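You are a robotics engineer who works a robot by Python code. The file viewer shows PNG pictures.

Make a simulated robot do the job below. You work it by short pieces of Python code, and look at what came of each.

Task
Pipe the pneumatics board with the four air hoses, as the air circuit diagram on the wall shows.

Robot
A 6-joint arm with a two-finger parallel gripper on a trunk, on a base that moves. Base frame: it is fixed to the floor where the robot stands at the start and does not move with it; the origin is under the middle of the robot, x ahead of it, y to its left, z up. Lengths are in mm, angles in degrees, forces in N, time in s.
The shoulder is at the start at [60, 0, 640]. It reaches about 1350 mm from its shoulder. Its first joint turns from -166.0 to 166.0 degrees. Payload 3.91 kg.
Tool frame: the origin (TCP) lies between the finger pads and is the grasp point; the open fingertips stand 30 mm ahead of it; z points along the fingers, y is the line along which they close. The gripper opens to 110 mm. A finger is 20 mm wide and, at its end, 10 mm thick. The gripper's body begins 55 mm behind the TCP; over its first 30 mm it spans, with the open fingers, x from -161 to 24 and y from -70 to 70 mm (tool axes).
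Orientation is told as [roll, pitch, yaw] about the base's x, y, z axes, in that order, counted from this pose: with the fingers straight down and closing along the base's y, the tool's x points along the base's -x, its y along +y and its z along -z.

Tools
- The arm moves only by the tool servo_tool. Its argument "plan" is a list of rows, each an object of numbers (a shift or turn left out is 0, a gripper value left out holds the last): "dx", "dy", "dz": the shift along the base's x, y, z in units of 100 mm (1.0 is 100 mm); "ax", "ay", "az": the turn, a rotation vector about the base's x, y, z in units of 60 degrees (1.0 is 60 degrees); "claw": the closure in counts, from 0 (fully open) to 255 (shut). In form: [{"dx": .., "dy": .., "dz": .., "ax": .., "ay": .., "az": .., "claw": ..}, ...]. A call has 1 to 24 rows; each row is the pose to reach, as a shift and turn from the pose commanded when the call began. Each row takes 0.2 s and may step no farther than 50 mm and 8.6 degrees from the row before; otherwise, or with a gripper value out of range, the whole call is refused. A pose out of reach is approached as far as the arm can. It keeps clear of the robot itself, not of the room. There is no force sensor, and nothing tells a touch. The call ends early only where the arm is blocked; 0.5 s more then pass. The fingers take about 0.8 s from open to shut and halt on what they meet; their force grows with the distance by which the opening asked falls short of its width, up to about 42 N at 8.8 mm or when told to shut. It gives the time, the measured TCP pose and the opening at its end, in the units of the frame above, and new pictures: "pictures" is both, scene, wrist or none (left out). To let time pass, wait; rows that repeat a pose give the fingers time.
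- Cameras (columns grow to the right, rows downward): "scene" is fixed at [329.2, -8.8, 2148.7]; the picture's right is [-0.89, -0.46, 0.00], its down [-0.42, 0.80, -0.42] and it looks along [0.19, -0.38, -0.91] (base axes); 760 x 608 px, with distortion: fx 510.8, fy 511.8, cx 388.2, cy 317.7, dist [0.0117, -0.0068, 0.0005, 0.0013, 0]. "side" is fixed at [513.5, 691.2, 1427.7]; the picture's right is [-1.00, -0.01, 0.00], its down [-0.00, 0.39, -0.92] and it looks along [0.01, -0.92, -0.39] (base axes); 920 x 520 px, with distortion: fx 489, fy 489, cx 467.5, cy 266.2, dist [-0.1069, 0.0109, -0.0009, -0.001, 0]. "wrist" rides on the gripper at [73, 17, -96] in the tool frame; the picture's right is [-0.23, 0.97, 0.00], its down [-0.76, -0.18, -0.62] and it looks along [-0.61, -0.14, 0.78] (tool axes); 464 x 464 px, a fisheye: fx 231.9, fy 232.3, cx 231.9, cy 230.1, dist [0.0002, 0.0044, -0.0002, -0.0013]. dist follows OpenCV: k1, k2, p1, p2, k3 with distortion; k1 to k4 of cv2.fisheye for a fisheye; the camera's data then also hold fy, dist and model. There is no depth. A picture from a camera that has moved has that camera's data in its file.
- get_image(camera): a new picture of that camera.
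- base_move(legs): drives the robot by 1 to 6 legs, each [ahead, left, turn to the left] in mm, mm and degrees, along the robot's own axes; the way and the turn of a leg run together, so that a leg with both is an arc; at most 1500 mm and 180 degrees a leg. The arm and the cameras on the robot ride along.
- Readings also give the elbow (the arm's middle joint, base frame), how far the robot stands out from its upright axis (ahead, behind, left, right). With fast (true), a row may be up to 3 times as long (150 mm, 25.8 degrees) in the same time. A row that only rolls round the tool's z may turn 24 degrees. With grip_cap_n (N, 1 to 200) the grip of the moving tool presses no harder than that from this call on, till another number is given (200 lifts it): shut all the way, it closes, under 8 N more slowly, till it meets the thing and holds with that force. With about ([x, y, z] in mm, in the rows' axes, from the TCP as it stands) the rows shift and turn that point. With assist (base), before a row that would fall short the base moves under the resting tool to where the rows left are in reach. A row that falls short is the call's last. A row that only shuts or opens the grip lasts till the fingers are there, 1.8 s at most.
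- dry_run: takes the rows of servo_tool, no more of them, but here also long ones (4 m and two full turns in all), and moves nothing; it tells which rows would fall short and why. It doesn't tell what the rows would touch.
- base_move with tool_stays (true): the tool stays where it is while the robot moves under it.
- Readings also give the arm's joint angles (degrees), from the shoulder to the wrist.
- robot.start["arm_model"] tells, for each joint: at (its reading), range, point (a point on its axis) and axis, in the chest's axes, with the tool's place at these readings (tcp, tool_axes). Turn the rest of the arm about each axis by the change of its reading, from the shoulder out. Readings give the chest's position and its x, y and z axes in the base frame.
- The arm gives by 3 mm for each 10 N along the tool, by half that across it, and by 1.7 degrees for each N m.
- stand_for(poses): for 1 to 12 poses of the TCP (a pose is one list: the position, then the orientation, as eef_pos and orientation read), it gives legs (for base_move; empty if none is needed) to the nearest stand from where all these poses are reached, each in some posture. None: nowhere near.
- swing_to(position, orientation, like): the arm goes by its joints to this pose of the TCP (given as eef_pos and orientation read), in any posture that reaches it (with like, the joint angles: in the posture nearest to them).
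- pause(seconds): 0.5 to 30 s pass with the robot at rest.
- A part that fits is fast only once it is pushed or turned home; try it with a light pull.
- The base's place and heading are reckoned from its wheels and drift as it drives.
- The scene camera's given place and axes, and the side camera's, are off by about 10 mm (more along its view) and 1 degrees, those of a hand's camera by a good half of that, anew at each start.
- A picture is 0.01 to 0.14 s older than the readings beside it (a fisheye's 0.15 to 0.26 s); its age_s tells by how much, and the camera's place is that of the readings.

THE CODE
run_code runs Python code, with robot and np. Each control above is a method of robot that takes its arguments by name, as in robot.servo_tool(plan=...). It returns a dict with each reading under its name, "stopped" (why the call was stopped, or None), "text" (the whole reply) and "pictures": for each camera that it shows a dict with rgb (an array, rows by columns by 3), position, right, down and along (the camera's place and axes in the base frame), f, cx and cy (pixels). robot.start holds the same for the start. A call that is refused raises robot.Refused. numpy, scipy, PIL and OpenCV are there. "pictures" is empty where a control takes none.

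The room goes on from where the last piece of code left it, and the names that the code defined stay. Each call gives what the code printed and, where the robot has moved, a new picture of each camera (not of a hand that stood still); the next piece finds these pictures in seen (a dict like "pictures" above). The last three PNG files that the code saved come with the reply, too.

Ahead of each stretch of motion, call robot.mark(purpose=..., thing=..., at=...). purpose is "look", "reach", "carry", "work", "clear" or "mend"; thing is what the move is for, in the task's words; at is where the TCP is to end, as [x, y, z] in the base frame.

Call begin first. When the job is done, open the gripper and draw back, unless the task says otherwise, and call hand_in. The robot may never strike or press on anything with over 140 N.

Request:
begin()

```text
The code runs in /workdir/runs/start0.
clock: 0.0
eef_pos: [168.9, -568.8, 1128.9]
orientation: [-0.1, 0.1, -0.1]
opening: 109.9
joint angles: [79.1, -0.9, 0.0, 84.8, -0.1, 95.9, -79.2]
elbow: [67.7, -39.9, 1232.4]
robot x, y, heading: [0.6, 1.2, 0.1]
stands out: [333.0, 305.0, 305.0, 639.0]
chest position: [61.5, -1.7, 638.8]
chest axes: [[1.0, 0.0, -0.0013], [0.0, 1.0, 0.0019], [0.0013, -0.0019, 1.0]]
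at 0 s; pictures: scene, wrist, side
```

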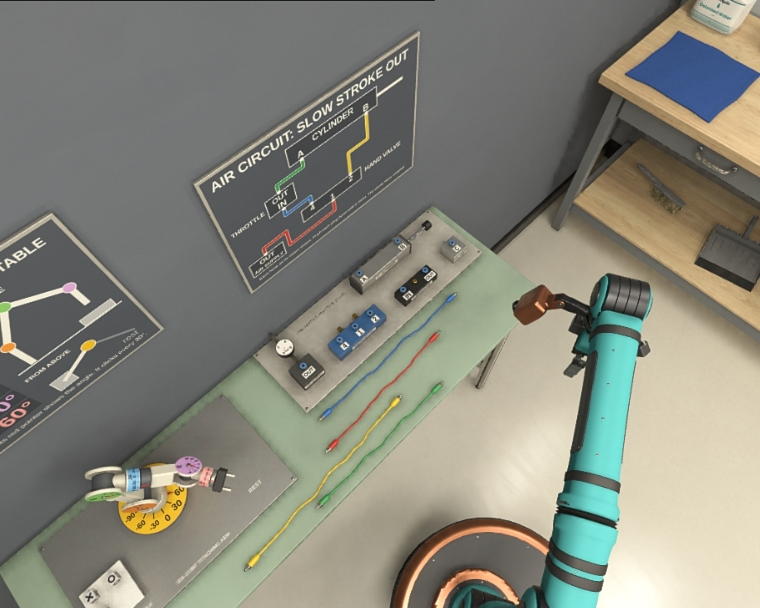

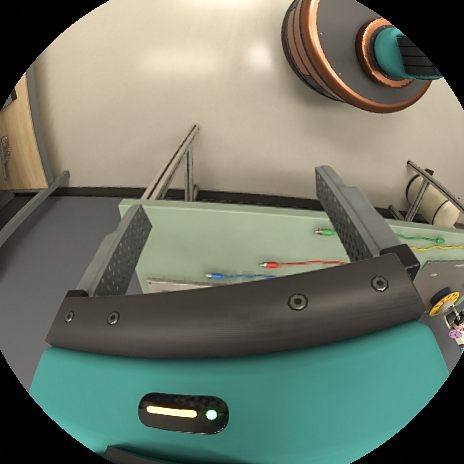

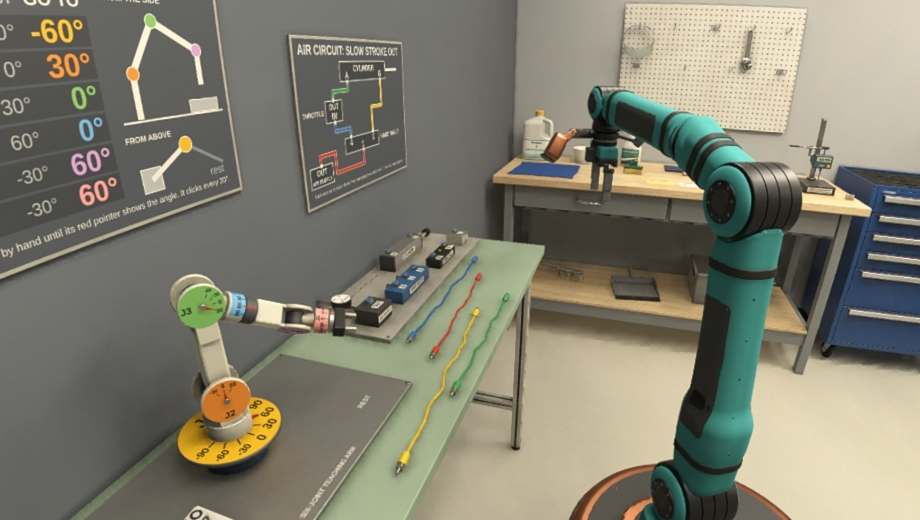

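```python
import cv2, json
from PIL import Image
print(robot.start.keys())
print(robot.start['text'])
print(robot.start['arm_model'])
for k,v in robot.start['pictures'].items():
    print(k,{a:(b if a!='rgb' else b.shape) for a,b in v.items()})
P=robot.start['pictures']
def crop(img,x0,y0,x1,y1,s,name):
    c=img[y0:y1,x0:x1]
    c=cv2.resize(c,None,fx=s,fy=s,interpolation=cv2.INTER_CUBIC)
    Image.fromarray(c).save(name)
crop(P['scene']['rgb'],180,20,440,300,4,'a.png')
crop(P['scene']['rgb'],240,190,500,460,4,'b.png')
crop(P['side']['rgb'],275,25,420,220,6,'c.png')
```

```text
dict_keys(['stopped', 'text', 'clock', 'eef_pos', 'orientation', 'opening', 'joint angles', 'elbow', 'robot x, y, heading', 'stands out', 'chest position', 'chest axes', 'pictures', 'arm_model'])
clock: 0.0
eef_pos: [168.9, -568.8, 1128.9]
orientation: [-0.1, 0.1, -0.1]
opening: 109.9
joint angles: [79.1, -0.9, 0.0, 84.8, -0.1, 95.9, -79.2]
elbow: [67.7, -39.9, 1232.4]
robot x, y, heading: [0.6, 1.2, 0.1]
stands out: [333.0, 305.0, 305.0, 639.0]
chest position: [61.5, -1.7, 638.8]
chest axes: [[1.0, 0.0, -0.0013], [0.0, 1.0, 0.0019], [0.0013, -0.0019, 1.0]]
{'at': [79.14, -0.87, 0.0, 84.85, -0.07, 95.85, -79.16], 'range': [[-164.0, 164.0], [-84.0, 118.0], [0.0, 0.0], [2.0, 147.0], [-164.0, 164.0], [-115.0, 115.0], [-172.0, 172.0]], 'point': [[-0.6, 1.0, -149.4], [-0.8, 1.2, 0.6], [-1.6, 4.2, 178.4], [5.4, -34.2, 594.1], [37.2, -200.3, 658.8], [106.9, -563.7, 698.6], [106.9, -564.0, 628.6]], 'axis': [[0.0013, -0.0019, -1.0], [0.9821, 0.1884, 0.0009], [0.0, 0.0, 0.0], [0.9821, 0.1884, 0.0009], [0.1872, -0.9765, 0.107], [0.9821, 0.1883, -0.0003], [0.0007, -0.005, -1.0]], 'slides': [False, False, False, False, False, False, False], 'tcp': [107.0, -564.7, 493.6], 'tool_axes': [[-1.0, -0.0002, -0.0007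], [-0.0002, 1.0, -0.005], [0.0007, -0.005, -1.0]]}
scene {'position': array([ 329.2,   -8.8, 2148.7]), 'right': array([-0.8878, -0.4603,  0.    ]), 'down': array([-0.417 ,  0.8044, -0.4231]), 'along': array([ 0.1947, -0.3756, -0.9061]), 'f': 510.8, 'cx': 388.2, 'cy': 317.7, 'fy': 511.8, 'dist': array([ 0.0117, -0.0068,  0.0005,  0.0013,  0.    ]), 'model': 'radial', 'age_s': 0.113, 'rgb': (608, 760, 3)}
wrist {'position': array([  96.7, -554.2, 1225.3]), 'right': array([ 0.2278,  0.9737, -0.0012]), 'down': array([ 0.763 , -0.1778,  0.6215]), 'along': array([ 0.605 , -0.1426, -0.7834]), 'f': 231.9, 'cx': 231.9, 'cy': 230.1, 'fy': 232.3, 'dist': array([ 0.0002,  0.0044, -0.0002, -0.0013]), 'model': 'fisheye', 'age_s': 0.234, 'rgb': (464, 464, 3)}
side {'position': array([ 513.5,  691.2, 1427.7]), 'right': array([-1.    , -0.0096,  0.    ]), 'down': array([-0.0037,  0.3886, -0.9214]), 'along': array([ 0.0089, -0.9214, -0.3886]), 'f': 489.0, 'cx': 467.5, 'cy': 266.2, 'fy': 489.0, 'dist': array([-0.1069,  0.0109, -0.0009, -0.001 ,  0.    ]), 'model': 'radial', 'age_s': 0.129, 'rgb': (520, 920, 3)}
at 0 s; pictures: a.png, b.png, c.png
```

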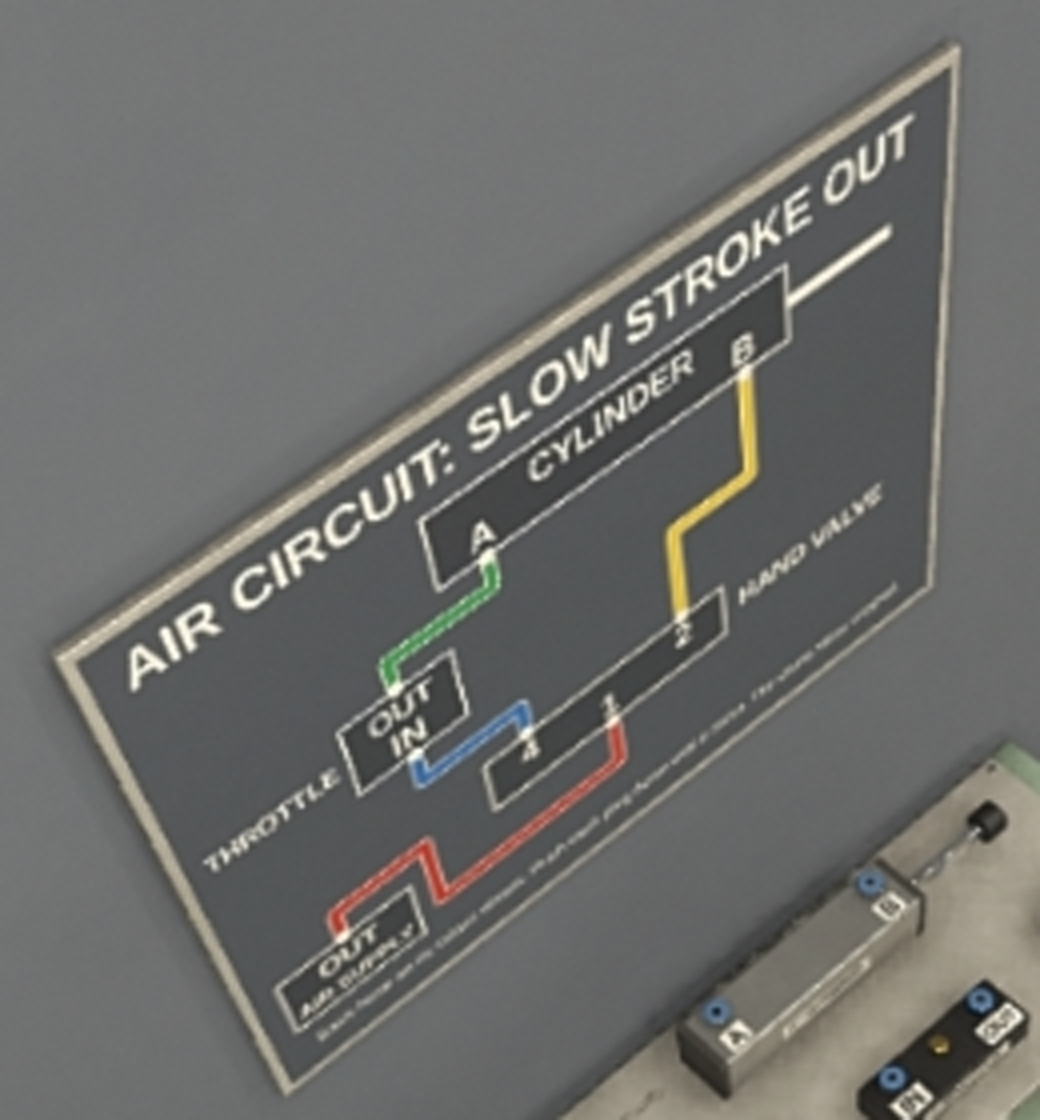

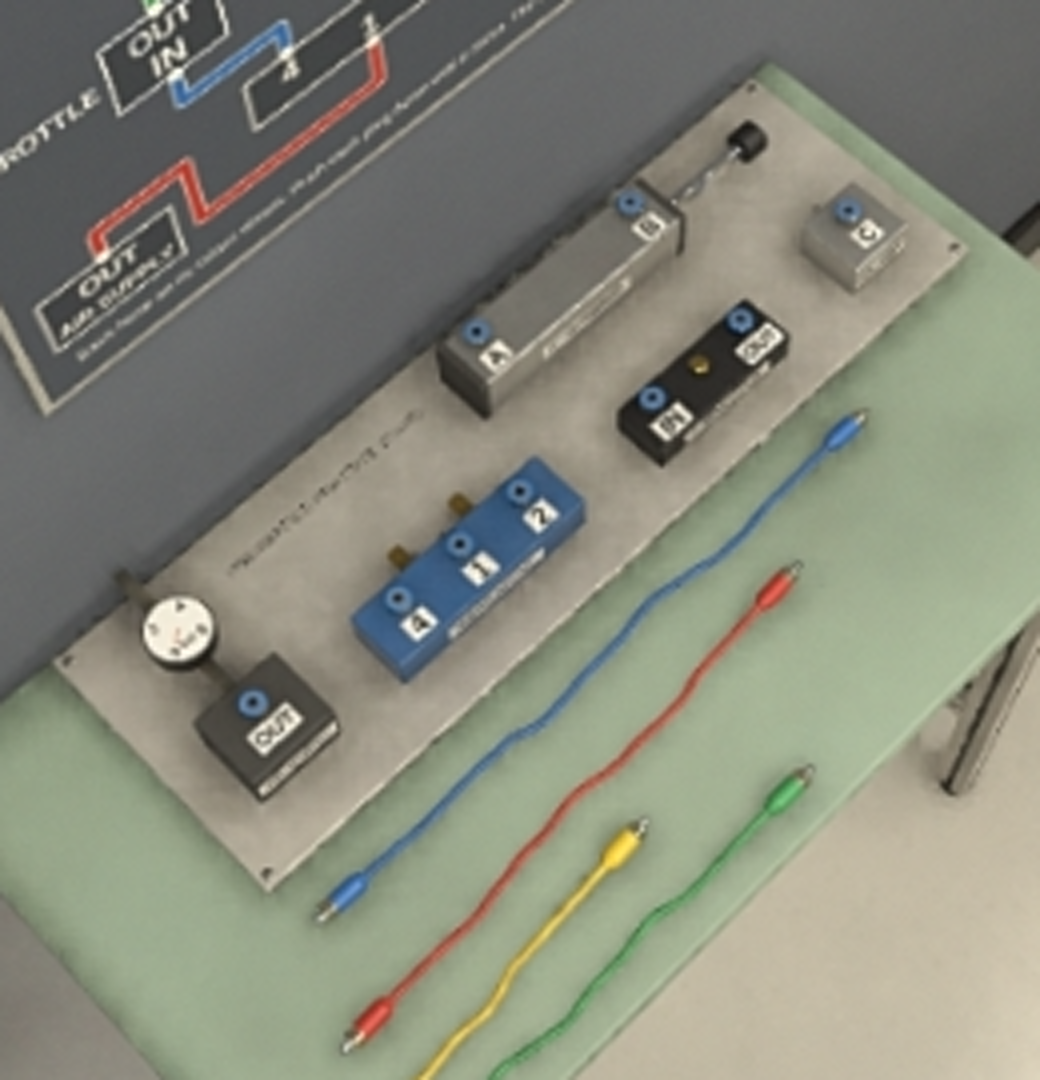

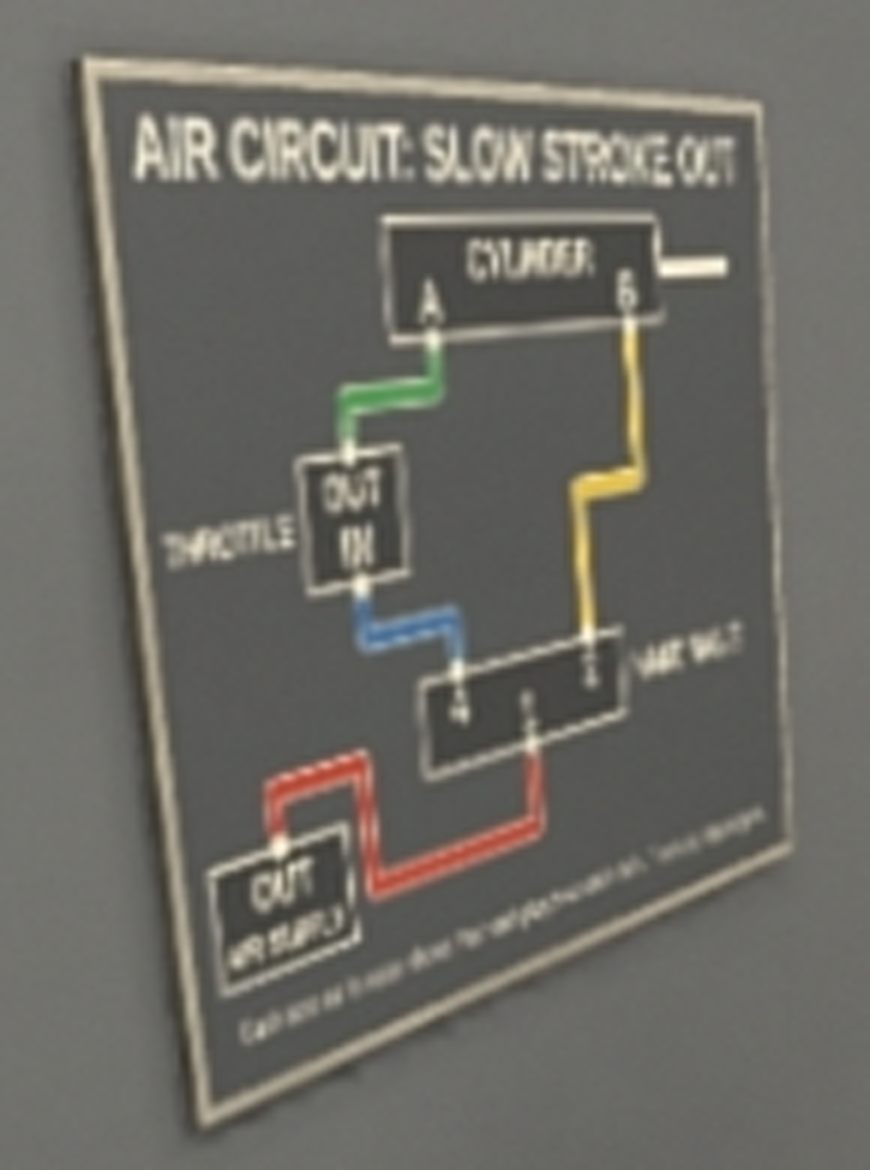

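```python
def avg(cam,n=10):
    ims=[]
    for i in range(n):
        r=robot.get_image(camera=cam)
        p=r['pictures'][cam]
        ims.append(p['rgb'].astype(np.float32))
    q=dict(p); q['rgb']=np.clip(np.mean(ims,0),0,255).round().astype(np.uint8); q['ims']=ims
    return q
S0=avg('scene',12); D0=avg('side',12); W0=avg('wrist',6)
print(np.std(S0['ims'],0).mean(), np.std(D0['ims'],0).mean(), np.std(W0['ims'],0).mean())
src=np.float32([[193.5,184],[419.5,30.5],[413,166],[251.5,293.5]])
dst=np.float32([[0,0],[1500,0],[1500,1100],[0,1100]])
H=cv2.getPerspectiveTransform(src,dst)
Image.fromarray(cv2.warpPerspective(S0['rgb'],H,(1500,1100),flags=cv2.INTER_LANCZOS4)).save('a.png')
src=np.float32([[288,34],[402,41.5],[407,166.5],[308,213]])
H=cv2.getPerspectiveTransform(src,dst)
Image.fromarray(cv2.warpPerspective(D0['rgb'],H,(1500,1100),flags=cv2.INTER_LANCZOS4)).save('b.png')
crop(D0['rgb'],320,215,550,490,4,'c.png')
```

```text
0.72322726 0.7264331 2.4308243
at 0 s; pictures: a.png, b.png, c.png
```

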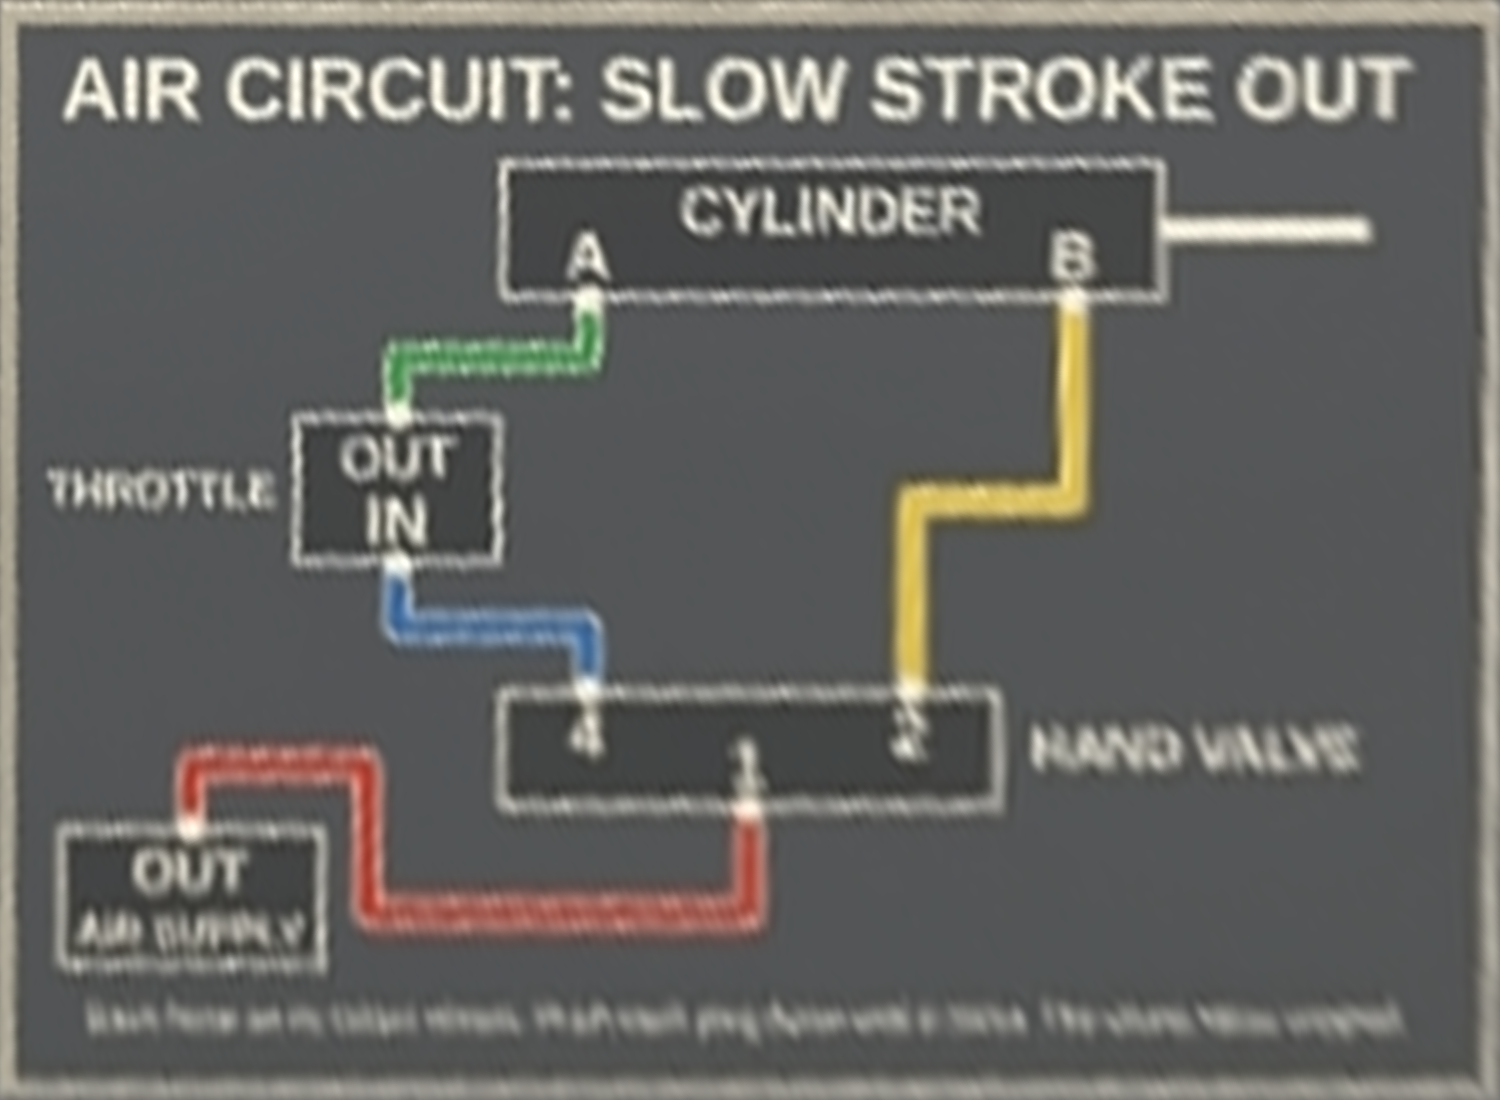

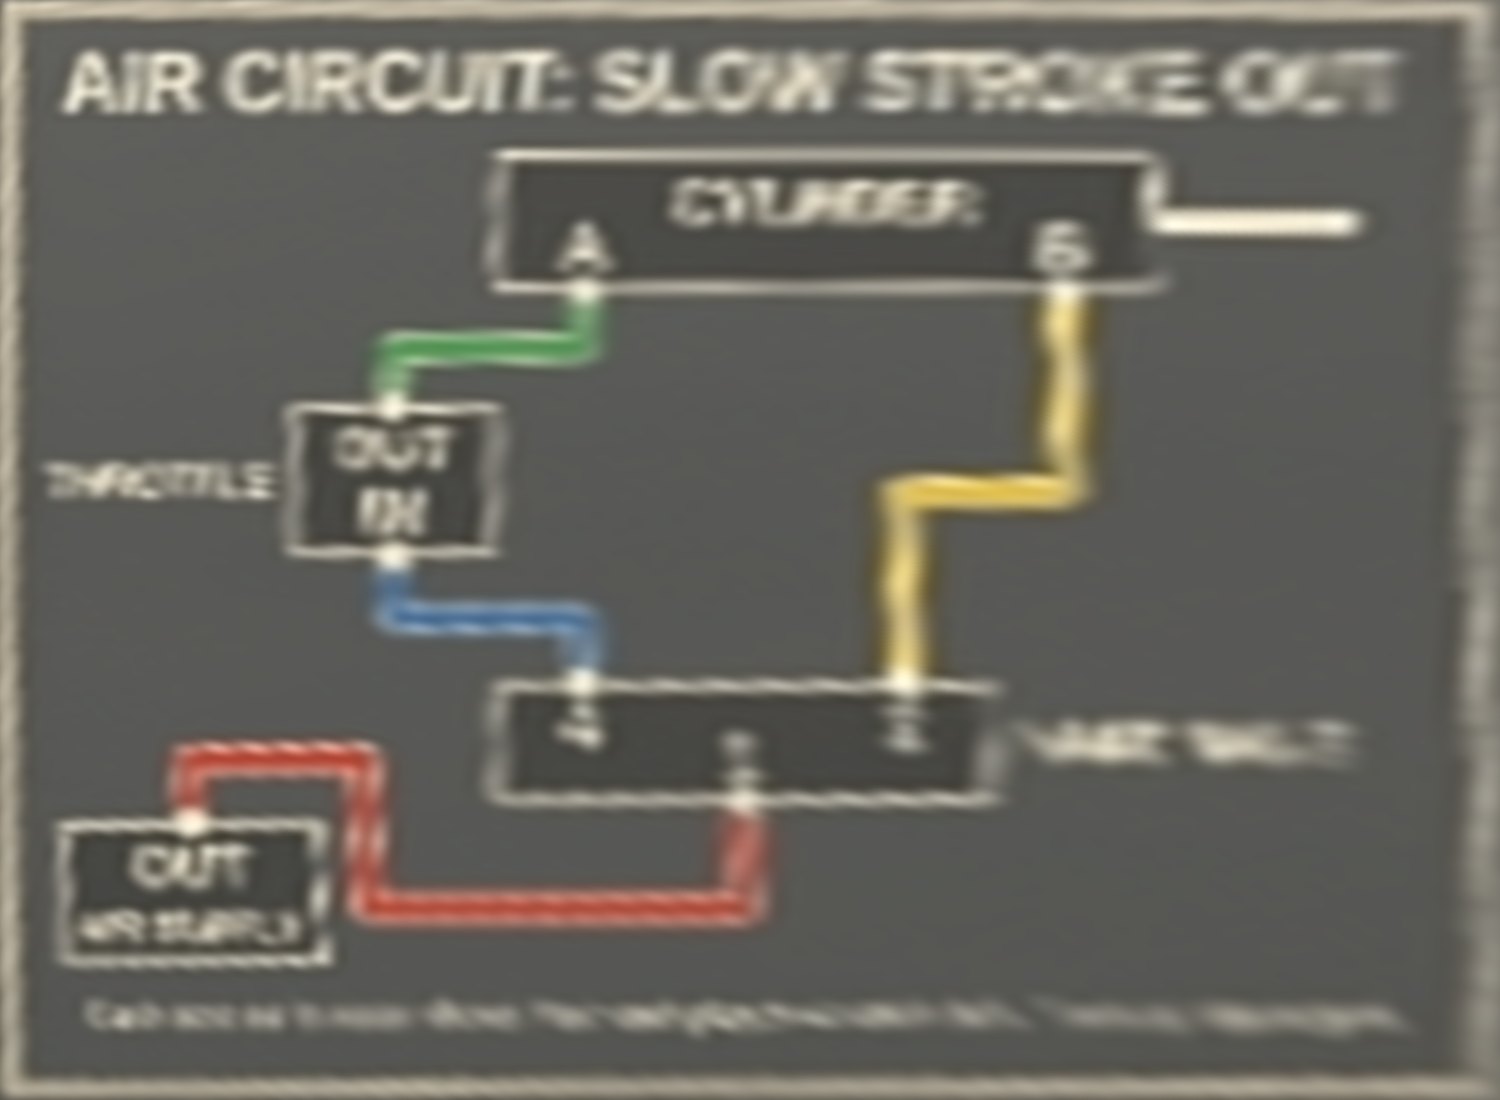

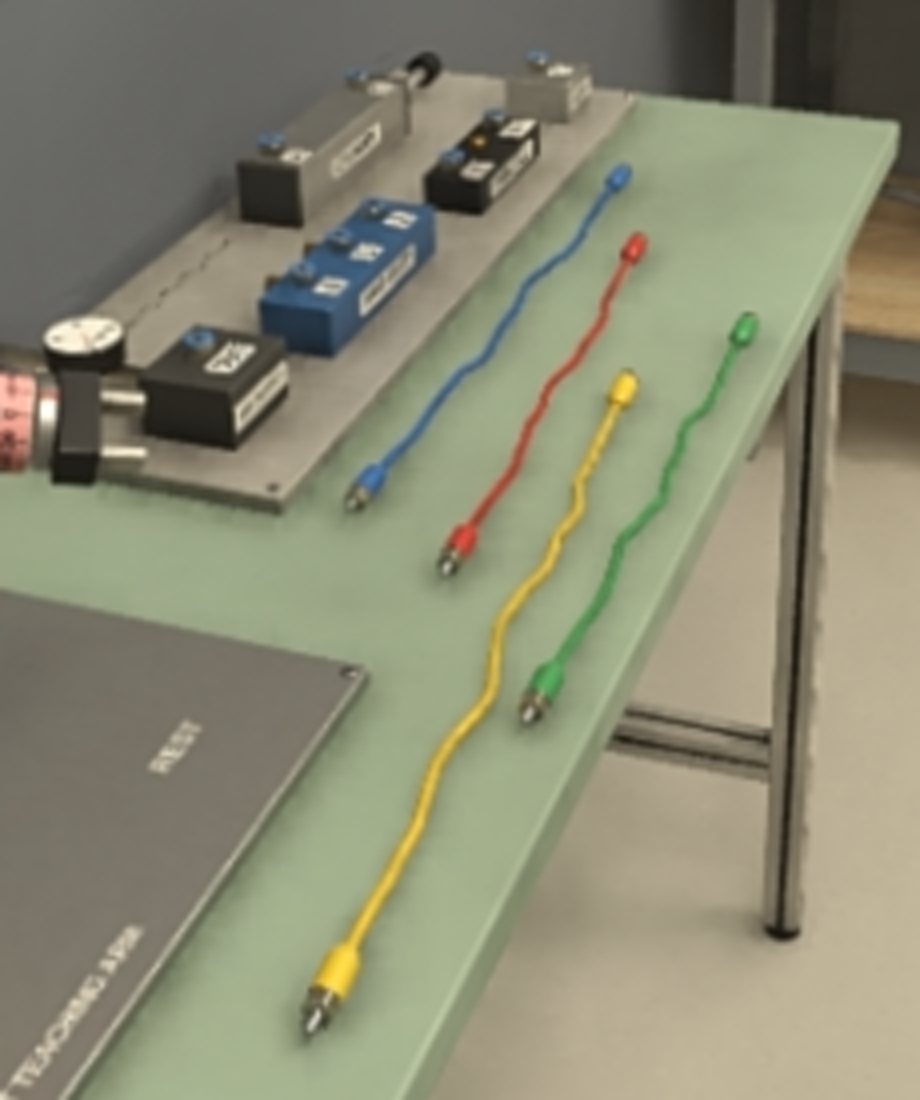

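```python
from scipy.spatial.transform import Rotation as Rot
from scipy.optimize import least_squares
np.set_printoptions(precision=2,suppress=True,linewidth=160)
def camR(c): 
    M=np.array([c['right'],c['down'],c['along']],float)
    u,s,vt=np.linalg.svd(M); return u@vt
def proj(c,X):
    X=np.atleast_2d(np.asarray(X,float)); Y=(X-c['position'])@camR(c).T
    d=c['dist']
    if c['model']=='fisheye':
        r=np.hypot(Y[:,0],Y[:,1]); th=np.arctan2(r,Y[:,2])
        td=th*(1+d[0]*th**2+d[1]*th**4+d[2]*th**6+d[3]*th**8)
        x=td*Y[:,0]/np.maximum(r,1e-9); y=td*Y[:,1]/np.maximum(r,1e-9)
    else:
        a=Y[:,0]/Y[:,2]; b=Y[:,1]/Y[:,2]; r2=a*a+b*b
        k=1+d[0]*r2+d[1]*r2**2+d[4]*r2**3
        x=a*k+2*d[2]*a*b+d[3]*(r2+2*a*a); y=b*k+d[2]*(r2+2*b*b)+2*d[3]*a*b
    return np.stack([c['f']*x+c['cx'],c['fy']*y+c['cy']],1)
def ray(c,uv):
    uv=np.atleast_2d(np.asarray(uv,float)); d=c['dist']
    x=(uv[:,0]-c['cx'])/c['f']; y=(uv[:,1]-c['cy'])/c['fy']
    if c['model']=='fisheye':
        td=np.hypot(x,y); th=td.copy()
        for i in range(20): th=td/(1+d[0]*th**2+d[1]*th**4+d[2]*th**6+d[3]*th**8)
        v=np.stack([np.sin(th)*x/np.maximum(td,1e-9),np.sin(th)*y/np.maximum(td,1e-9),np.cos(th)],1)
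    else:
        a=x.copy();b=y.copy()
        for i in range(30):
            r2=a*a+b*b;k=1+d[0]*r2+d[1]*r2**2+d[4]*r2**3
            a,b=(x-2*d[2]*a*b-d[3]*(r2+2*a*a))/k,(y-d[2]*(r2+2*b*b)-2*d[3]*a*b)/k
        v=np.stack([a,b,np.ones_like(a)],1); v/=np.linalg.norm(v,axis=1)[:,None]
    return v@camR(c)
def onz(c,uv,z):
    v=ray(c,uv); t=(z-c['position'][2])/v[:,2]; return c['position']+v*t[:,None]
def tri(obs):
    A=np.zeros((3,3));b=np.zeros(3)
    for c,uv in obs:
        v=ray(c,uv)[0];M=np.eye(3)-np.outer(v,v);A+=M;b+=M@c['position']
    X=np.linalg.solve(A,b)
    return X,[proj(c,X)[0]-uv for c,uv in obs]
def uc(p,x0,y0,s): return np.array([(p[0]+.5)/s-.5+x0,(p[1]+.5)/s-.5+y0])
sc=lambda *p: uc(p,240,190,4)
sd=lambda *p: uc(p,320,215,4)
F={'sup':(sc(253,702),sd(198,336)),'v4':(sc(398,598),sd(302,268)),'v1':(sc(459,543),sd(340,236)),'v2':(sc(519,491),sd(376,205)),
'tin':(sc(652,398),sd(452,155)),'tout':(sc(740,318),sd(494,116)),'A':(sc(476,330),sd(271,140)),'B':(sc(629,202),sd(359,75)),'C':(sc(847,209),sd(539,57)),
'gauge':(sc(178,629),sd(83,334)),'scr1':(sc(267,873),sd(272,487)),'scr2':(sc(953,246),sd(627,96)),
'bN':(sc(349,893),sd(371,480)),'bF':(sc(845,431),sd(619,179)),'rN':(sc(373,1018),sd(461,541)),'rF':(sc(774,592),sd(634,249)),
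'yF':(sc(621,848),sd(623,389)),'gF':(sc(784,798),sd(744,330)),'gN':(np.array([325,499.5]),sd(547,680)),'yN':(np.array([253,562]),sd(338,971)),
'knob':(sc(747,141),sd(425,68)),'thr':(sc(700,364),sd(479,141))}
for k,(a,b) in F.items():
    X,e=tri([(S0,a),(D0,b)]);print(k,X,e)
crop(W0['rgb'],100,180,464,330,4,'a.png')
crop(S0['rgb'],230,370,470,600,4,'b.png')
crop(S0['rgb'],480,250,700,450,4,'c.png')
```

```text
sup [ 735.31 -298.59  926.26] [array([-4.22, -2.09]), array([5.13, 1.2 ])]
v4 [ 691.21 -405.15  920.18] [array([-4.18, -2.23]), array([4.89, 1.1 ])]
v1 [ 674.91 -458.48  918.59] [array([-3.96, -2.16]), array([4.54, 1.01])]
v2 [ 657.56 -510.36  918.57] [array([-3.84, -2.14]), array([4.32, 0.95])]
tin [ 613.26 -617.49  912.49] [array([-4.25, -2.44]), array([4.59, 0.94])]
tout [ 587.61 -703.46  910.82] [array([-4.22, -2.45]), array([4.42, 0.88])]
A [ 740.52 -599.9   929.96] [array([-4.23, -2.23]), array([4.53, 1.09])]
B [ 694.61 -741.72  929.92] [array([-4.11, -2.27]), array([4.2 , 0.97])]
C [ 556.88 -813.56  921.31] [array([-4.2 , -2.46]), array([4.21, 0.81])]
gauge [ 808.39 -321.21  915.38] [array([-4.21, -1.94]), array([5.03, 1.24])]
scr1 [ 683.23 -216.64  876.82] [array([-4.12, -2.18]), array([5.38, 1.13])]
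scr2 [ 483.84 -850.62  874.99] [array([-4.41, -2.64]), array([4.43, 0.74])]
bN [ 631.18 -230.41  873.64] [array([-4.07, -2.32]), array([5.34, 1.07])]
bF [ 491.31 -678.02  870.09] [array([-4.49, -2.75]), array([4.83, 0.81])]
rN [ 578.05 -169.98  873.79] [array([-3.96, -2.44]), array([5.46, 1.02])]
rF [ 482.16 -542.78  872.91] [array([-4.39, -2.77]), array([5.  , 0.82])]
yF [ 492.05 -336.69  874.06] [array([-4.19, -2.76]), array([5.3 , 0.88])]
gF [ 414.33 -415.02  874.67] [array([-4.39, -3.02]), array([5.35, 0.77])]
gN [529.77 -50.01 875.24] [array([-4.06, -2.77]), array([6.16, 1.07])]
yN [604.16 138.92 879.83] [array([-3.87, -2.35]), array([6.63, 1.22])]
knob [ 652.03 -848.05  899.34] [array([-4.42, -2.49]), array([4.42, 0.95])]
thr [ 596.65 -659.29  907.4 ] [array([-4.15, -2.41]), array([4.43, 0.89])]
at 0 s; pictures: a.png, b.png, c.png
```

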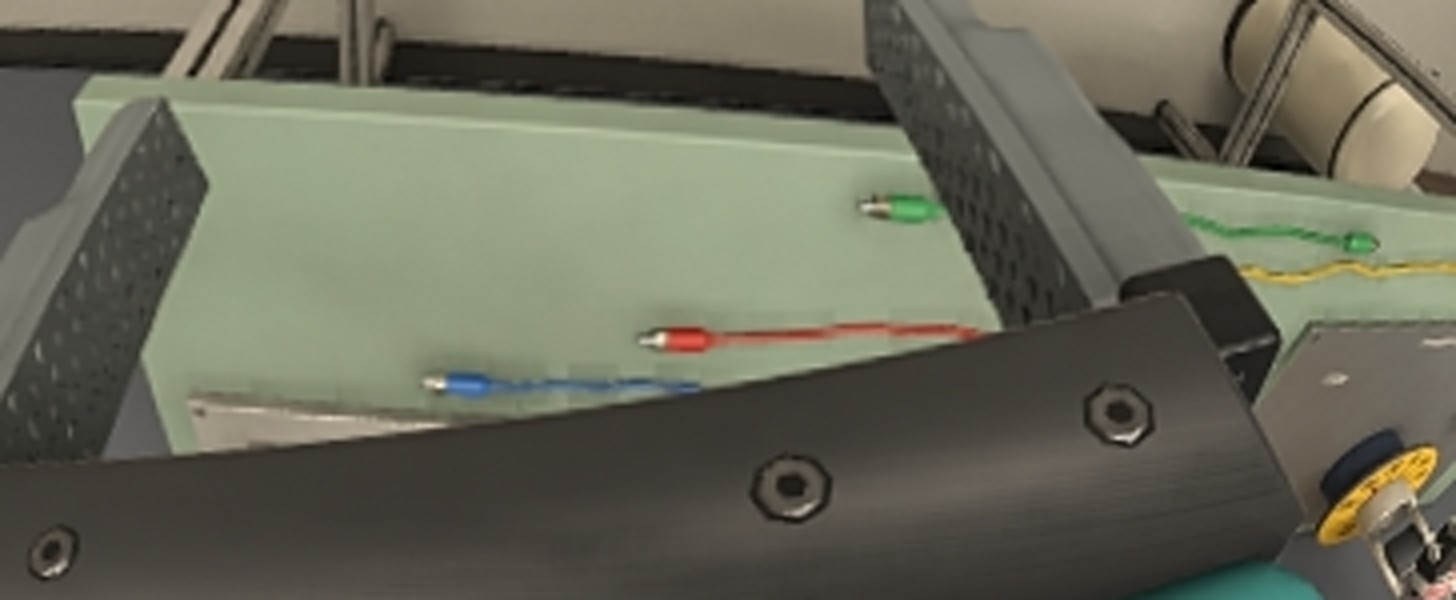

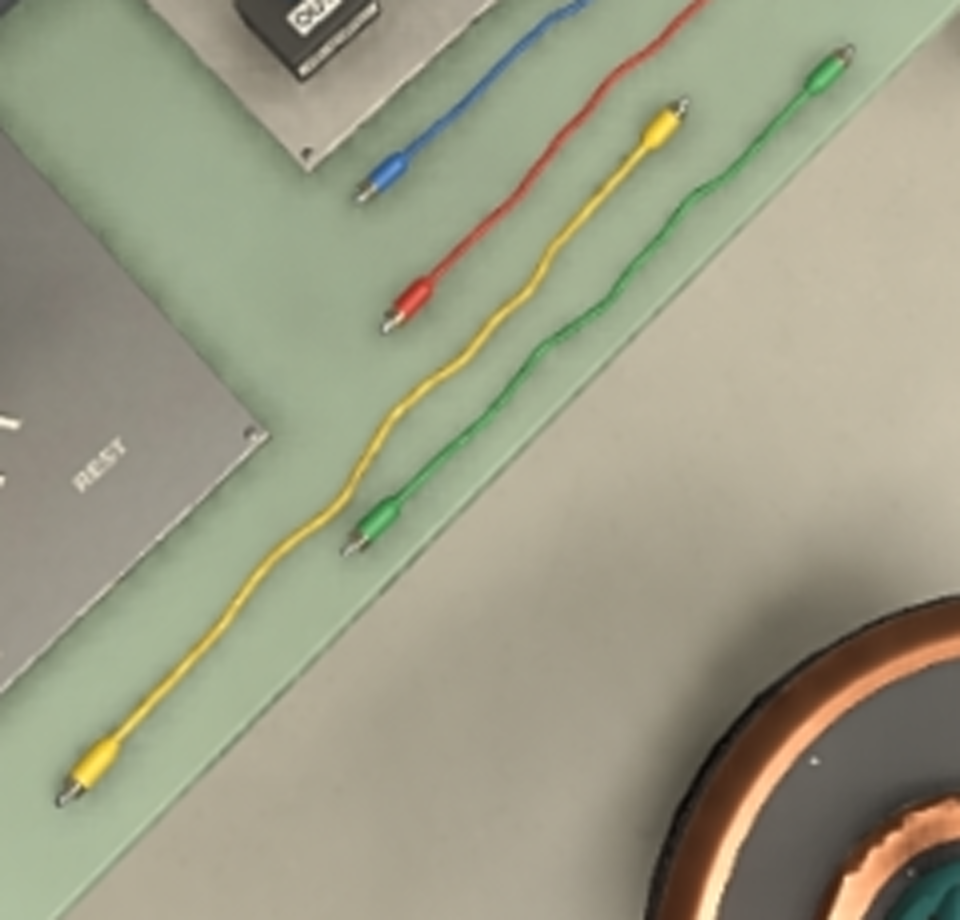

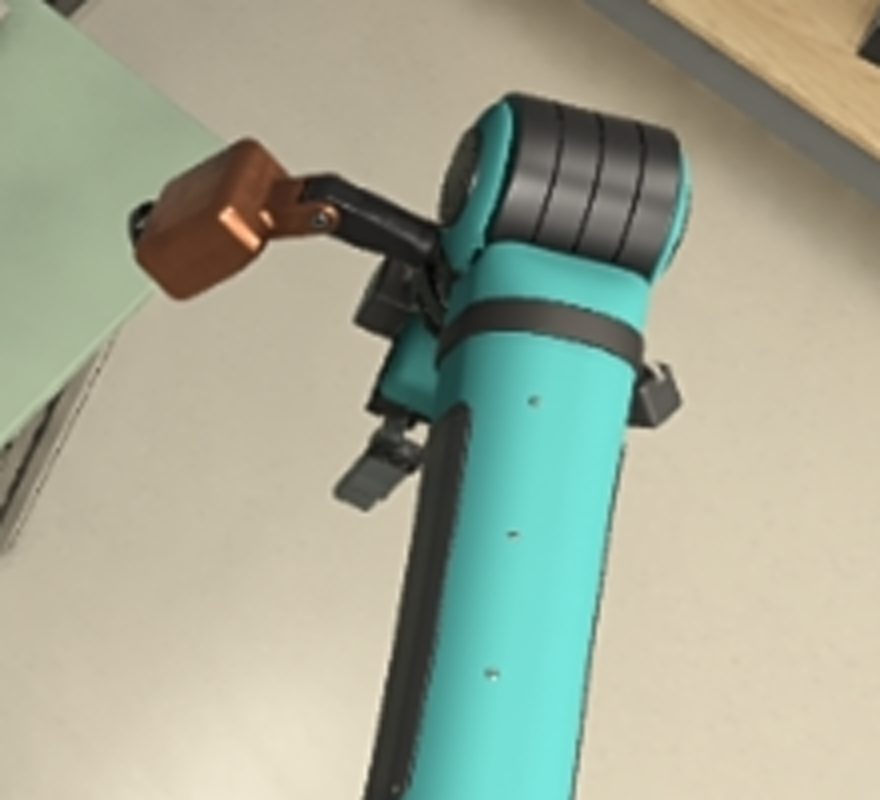

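```python
crop(D0['rgb'],530,75,660,220,7,'a.png')
crop(W0['rgb'],0,0,464,464,2.4,'b.png')
a=cv2.resize(D0['rgb'][440:485,385:420],None,fx=16,fy=16,interpolation=cv2.INTER_CUBIC)
b=cv2.resize(S0['rgb'][535:580,235:270],None,fx=16,fy=16,interpolation=cv2.INTER_CUBIC)
c=cv2.resize(W0['rgb'][243:288,250:285],None,fx=16,fy=16,interpolation=cv2.INTER_CUBIC)
Image.fromarray(np.hstack([a,b,c])).save('c.png')
```

```text
at 0 s; pictures: a.png, b.png, c.png
```

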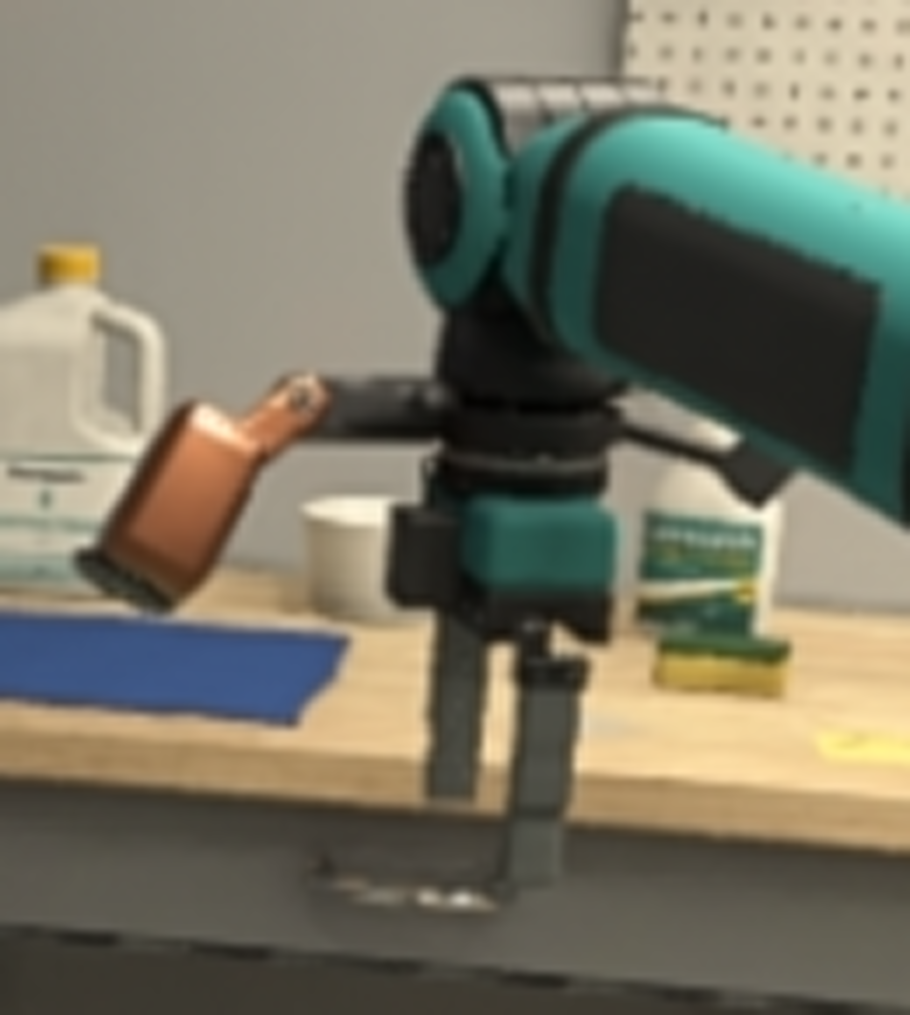

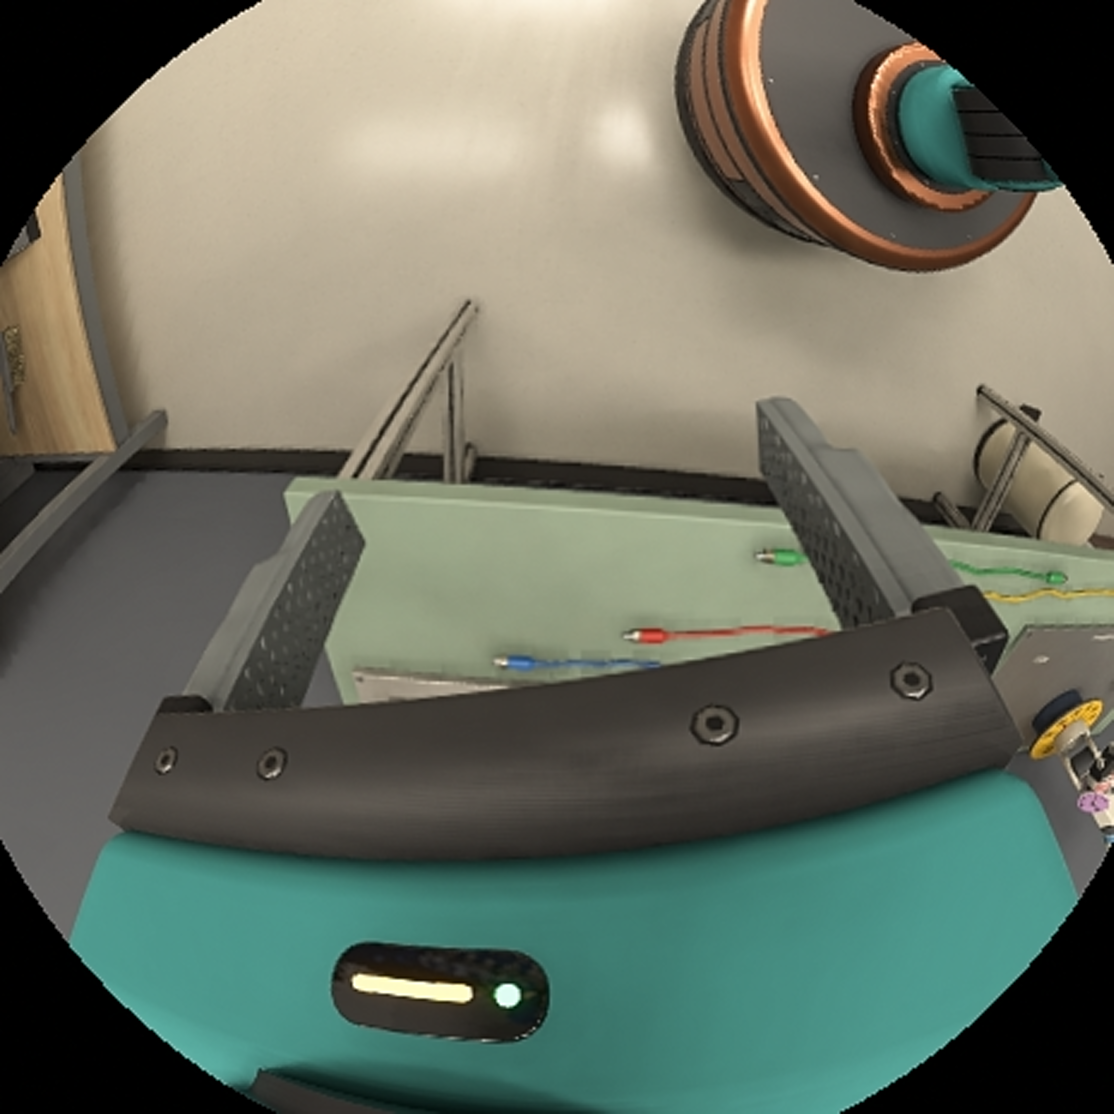

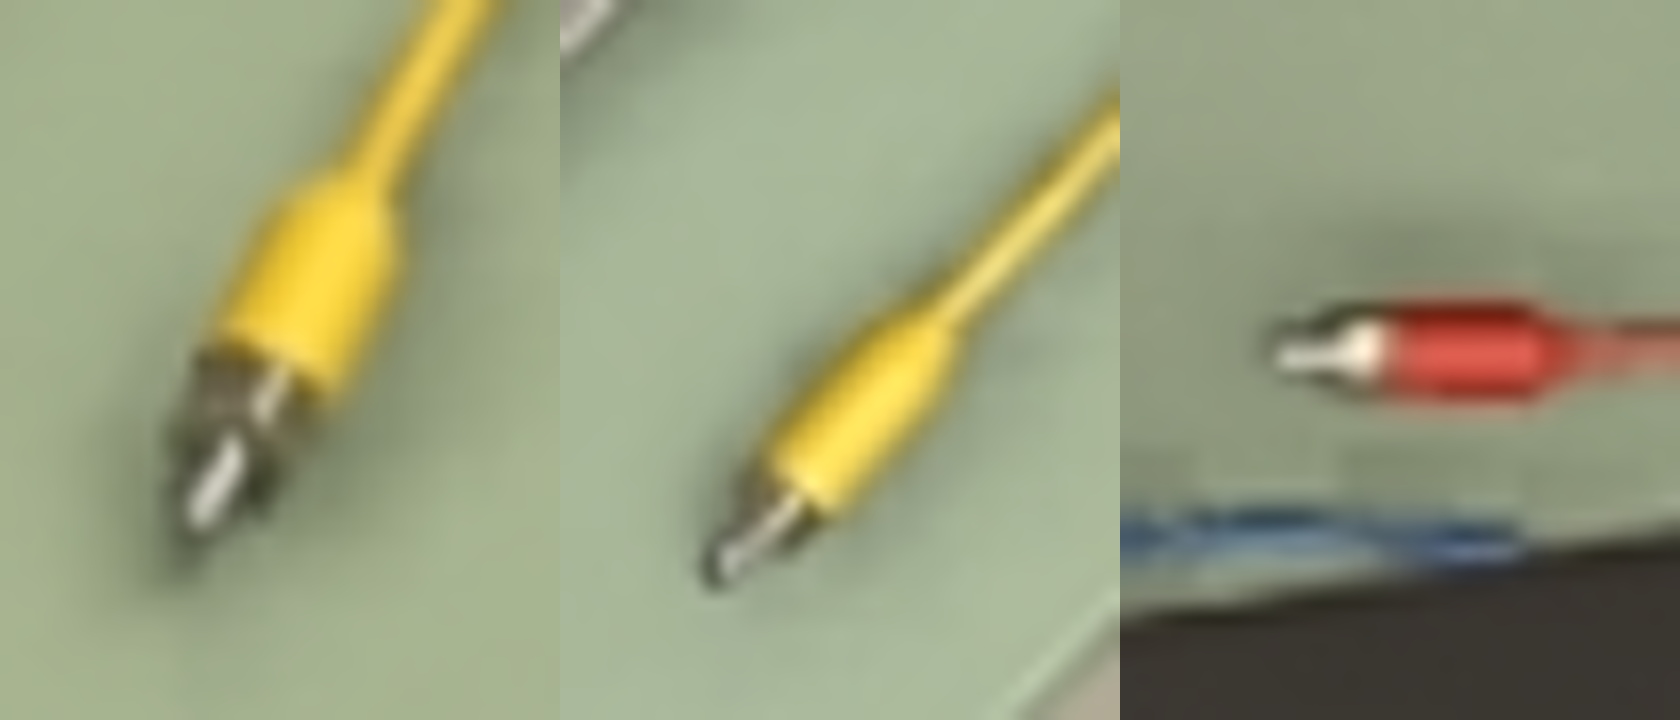

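```python
R0=np.diag([-1.,1,-1])
def ori2R(o): return Rot.from_euler('xyz',o,degrees=True).as_matrix()@R0
def R2ori(R): return Rot.from_matrix(R@R0).as_euler('xyz',degrees=True)
st=robot.start
p0=np.array(st['eef_pos']);Rs=ori2R(st['orientation'])
print('cam in tool',Rs.T@(W0['position']-p0)); 
np.set_printoptions(precision=4); print(camR(W0)@Rs); np.set_printoptions(precision=2)
pts=np.array([[10,-55,30],[-10,-55,30],[10,55,30],[-10,55,30],[10,-65,30],[10,65,30],[0,0,0],[0,0,20]])
uv=proj(W0,p0+pts@Rs.T);print(uv)
def show(c,x0,y0,x1,y1,s,name=None,marks=None,grid=0,gamma=1):
    img=c['rgb'] if isinstance(c,dict) else c
    x0,y0,x1,y1=[int(round(t)) for t in (x0,y0,x1,y1)]
    pad=200; big=cv2.copyMakeBorder(img,pad,pad,pad,pad,cv2.BORDER_CONSTANT)
    im=cv2.resize(big[y0+pad:y1+pad,x0+pad:x1+pad],None,fx=s,fy=s,interpolation=cv2.INTER_CUBIC)
    if gamma!=1: im=(255*(im/255.)**gamma).astype(np.uint8)
    im=np.ascontiguousarray(im)
    if marks is not None:
        for m in np.atleast_2d(marks):
            q=((m[0]-x0+.5)*s-.5,(m[1]-y0+.5)*s-.5)
            if abs(q[0])<1e4 and abs(q[1])<1e4: cv2.circle(im,(int(round(q[0]*16)),int(round(q[1]*16))),32,(255,0,255),-1,cv2.LINE_AA,4)
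    if name: Image.fromarray(im).save(name)
    return im
a=show(W0,100,190,170,260,10,marks=uv,gamma=.7);b=show(W0,295,150,365,220,10,marks=uv,gamma=.7)
Image.fromarray(np.hstack([a,b])).save('a.png')
# housing
for nm,a,b in [('lens outer',uc((128,225),480,250,4),uc((76,556),530,75,7)),('screw',uc((321,218),480,250,4),uc((301,395),530,75,7)),('cam',uc((660,395),480,250,4),uc((765,470),530,75,7))]:
    X,e=tri([(S0,a),(D0,b)]);print(nm,Rs.T@(X-p0),e)
U=np.array([483.84-683.23,-850.62+216.64,0]);U/=np.linalg.norm(U);V=np.array([-U[1],U[0],0]);Z=np.array([0,0,1.])
print(U,V)
uvz=lambda X: np.array([X@U,X@V,X[2]])
for nm,a,b in [('posterBL',(251.5,293.5),(308,213)),('posterBR',(413,166),(407,166.5)),('posterTL',(193.5,184),(288,34)),('plate corner',uc((270,437),230,370,4),sd(368,675)),('teach hand',(228,480),(350,322))]:
    X,e=tri([(S0,np.array(a)),(D0,np.array(b))]);print(nm,uvz(X),e)
for k,(a,b) in F.items(): print(k,uvz(tri([(S0,a),(D0,b)])[0]))
print(onz(S0,[sc(55,660),sc(752,78),sc(765,62),sc(5,700)],870)@np.array([U,V]).T)
```

```text
cam in tool [ 72.39  14.31 -96.3 ]
[[-0.2262  0.9741 -0.0009]
 [-0.7622 -0.1775 -0.6225]
 [-0.6066 -0.1401  0.7826]]
[[151.02 201.68]
 [162.4  225.09]
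 [319.91 167.16]
 [320.76 194.82]
 [138.46 204.95]
 [334.76 164.96]
 [236.4  225.82]
 [235.84 205.29]]
lens outer [-161.6    30.62  -84.79] [array([-4.96, -3.26]), array([4.75, 0.52])]
screw [ -81.52   15.92 -141.08] [array([-5.37, -3.57]), array([4.82, 0.3 ])]
cam [  91.75   16.58 -118.48] [array([-6.38, -4.46]), array([ 5.48, -0.15])]
[-0.3  -0.95  0.  ] [ 0.95 -0.3   0.  ]
posterBL [  70.49  933.63 1113.58] [array([-4.61, -1.89]), array([4.85, 1.56])]
posterBR [ 600.94  930.62 1115.78] [array([-4.51, -2.5 ]), array([4.09, 1.09])]
posterTL [  71.89  938.82 1485.54] [array([-5.04, -1.98]), array([3.82, 2.04])]
plate corner [-127.93  603.33  870.39] [array([-4.14, -2.43]), array([6.08, 1.16])]
teach hand [-225.69  662.08 1044.17] [array([-3.39, -1.5 ]), array([4.72, 1.13])]
sup [ 64.23 791.02 926.26]
v4 [179.11 780.92 920.18]
v1 [234.88 781.37 918.59]
v2 [289.57 780.39 918.57]
tin [405.06 770.27 912.49]
tout [494.76 771.6  910.82]
A [350.1  886.39 929.96]
B [499.16 885.15 929.92]
C [609.01 775.31 921.31]
gauge [ 63.88 867.52 915.38]
scr1 [  1.68 716.75 876.82]
scr2 [666.27 716.75 874.99]
bN [ 30.43 671.24 873.64]
bF [499.38 672.1  870.09]
rN [-11.28 602.41 873.79]
rF [373.12 622.8  872.91]
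yF [173.56 570.4  874.06]
gF [271.59 519.75 874.67]
gN [-111.24  520.37  875.24]
yN [-313.78  534.66  879.83]
knob [613.36 876.42 899.34]
thr [449.91 766.97 907.4 ]
[[  1.6  916.68]
 [677.81 910.86]
 [695.86 914.03]
 [-39.5  918.01]]
at 0 s; pictures: a.png
```

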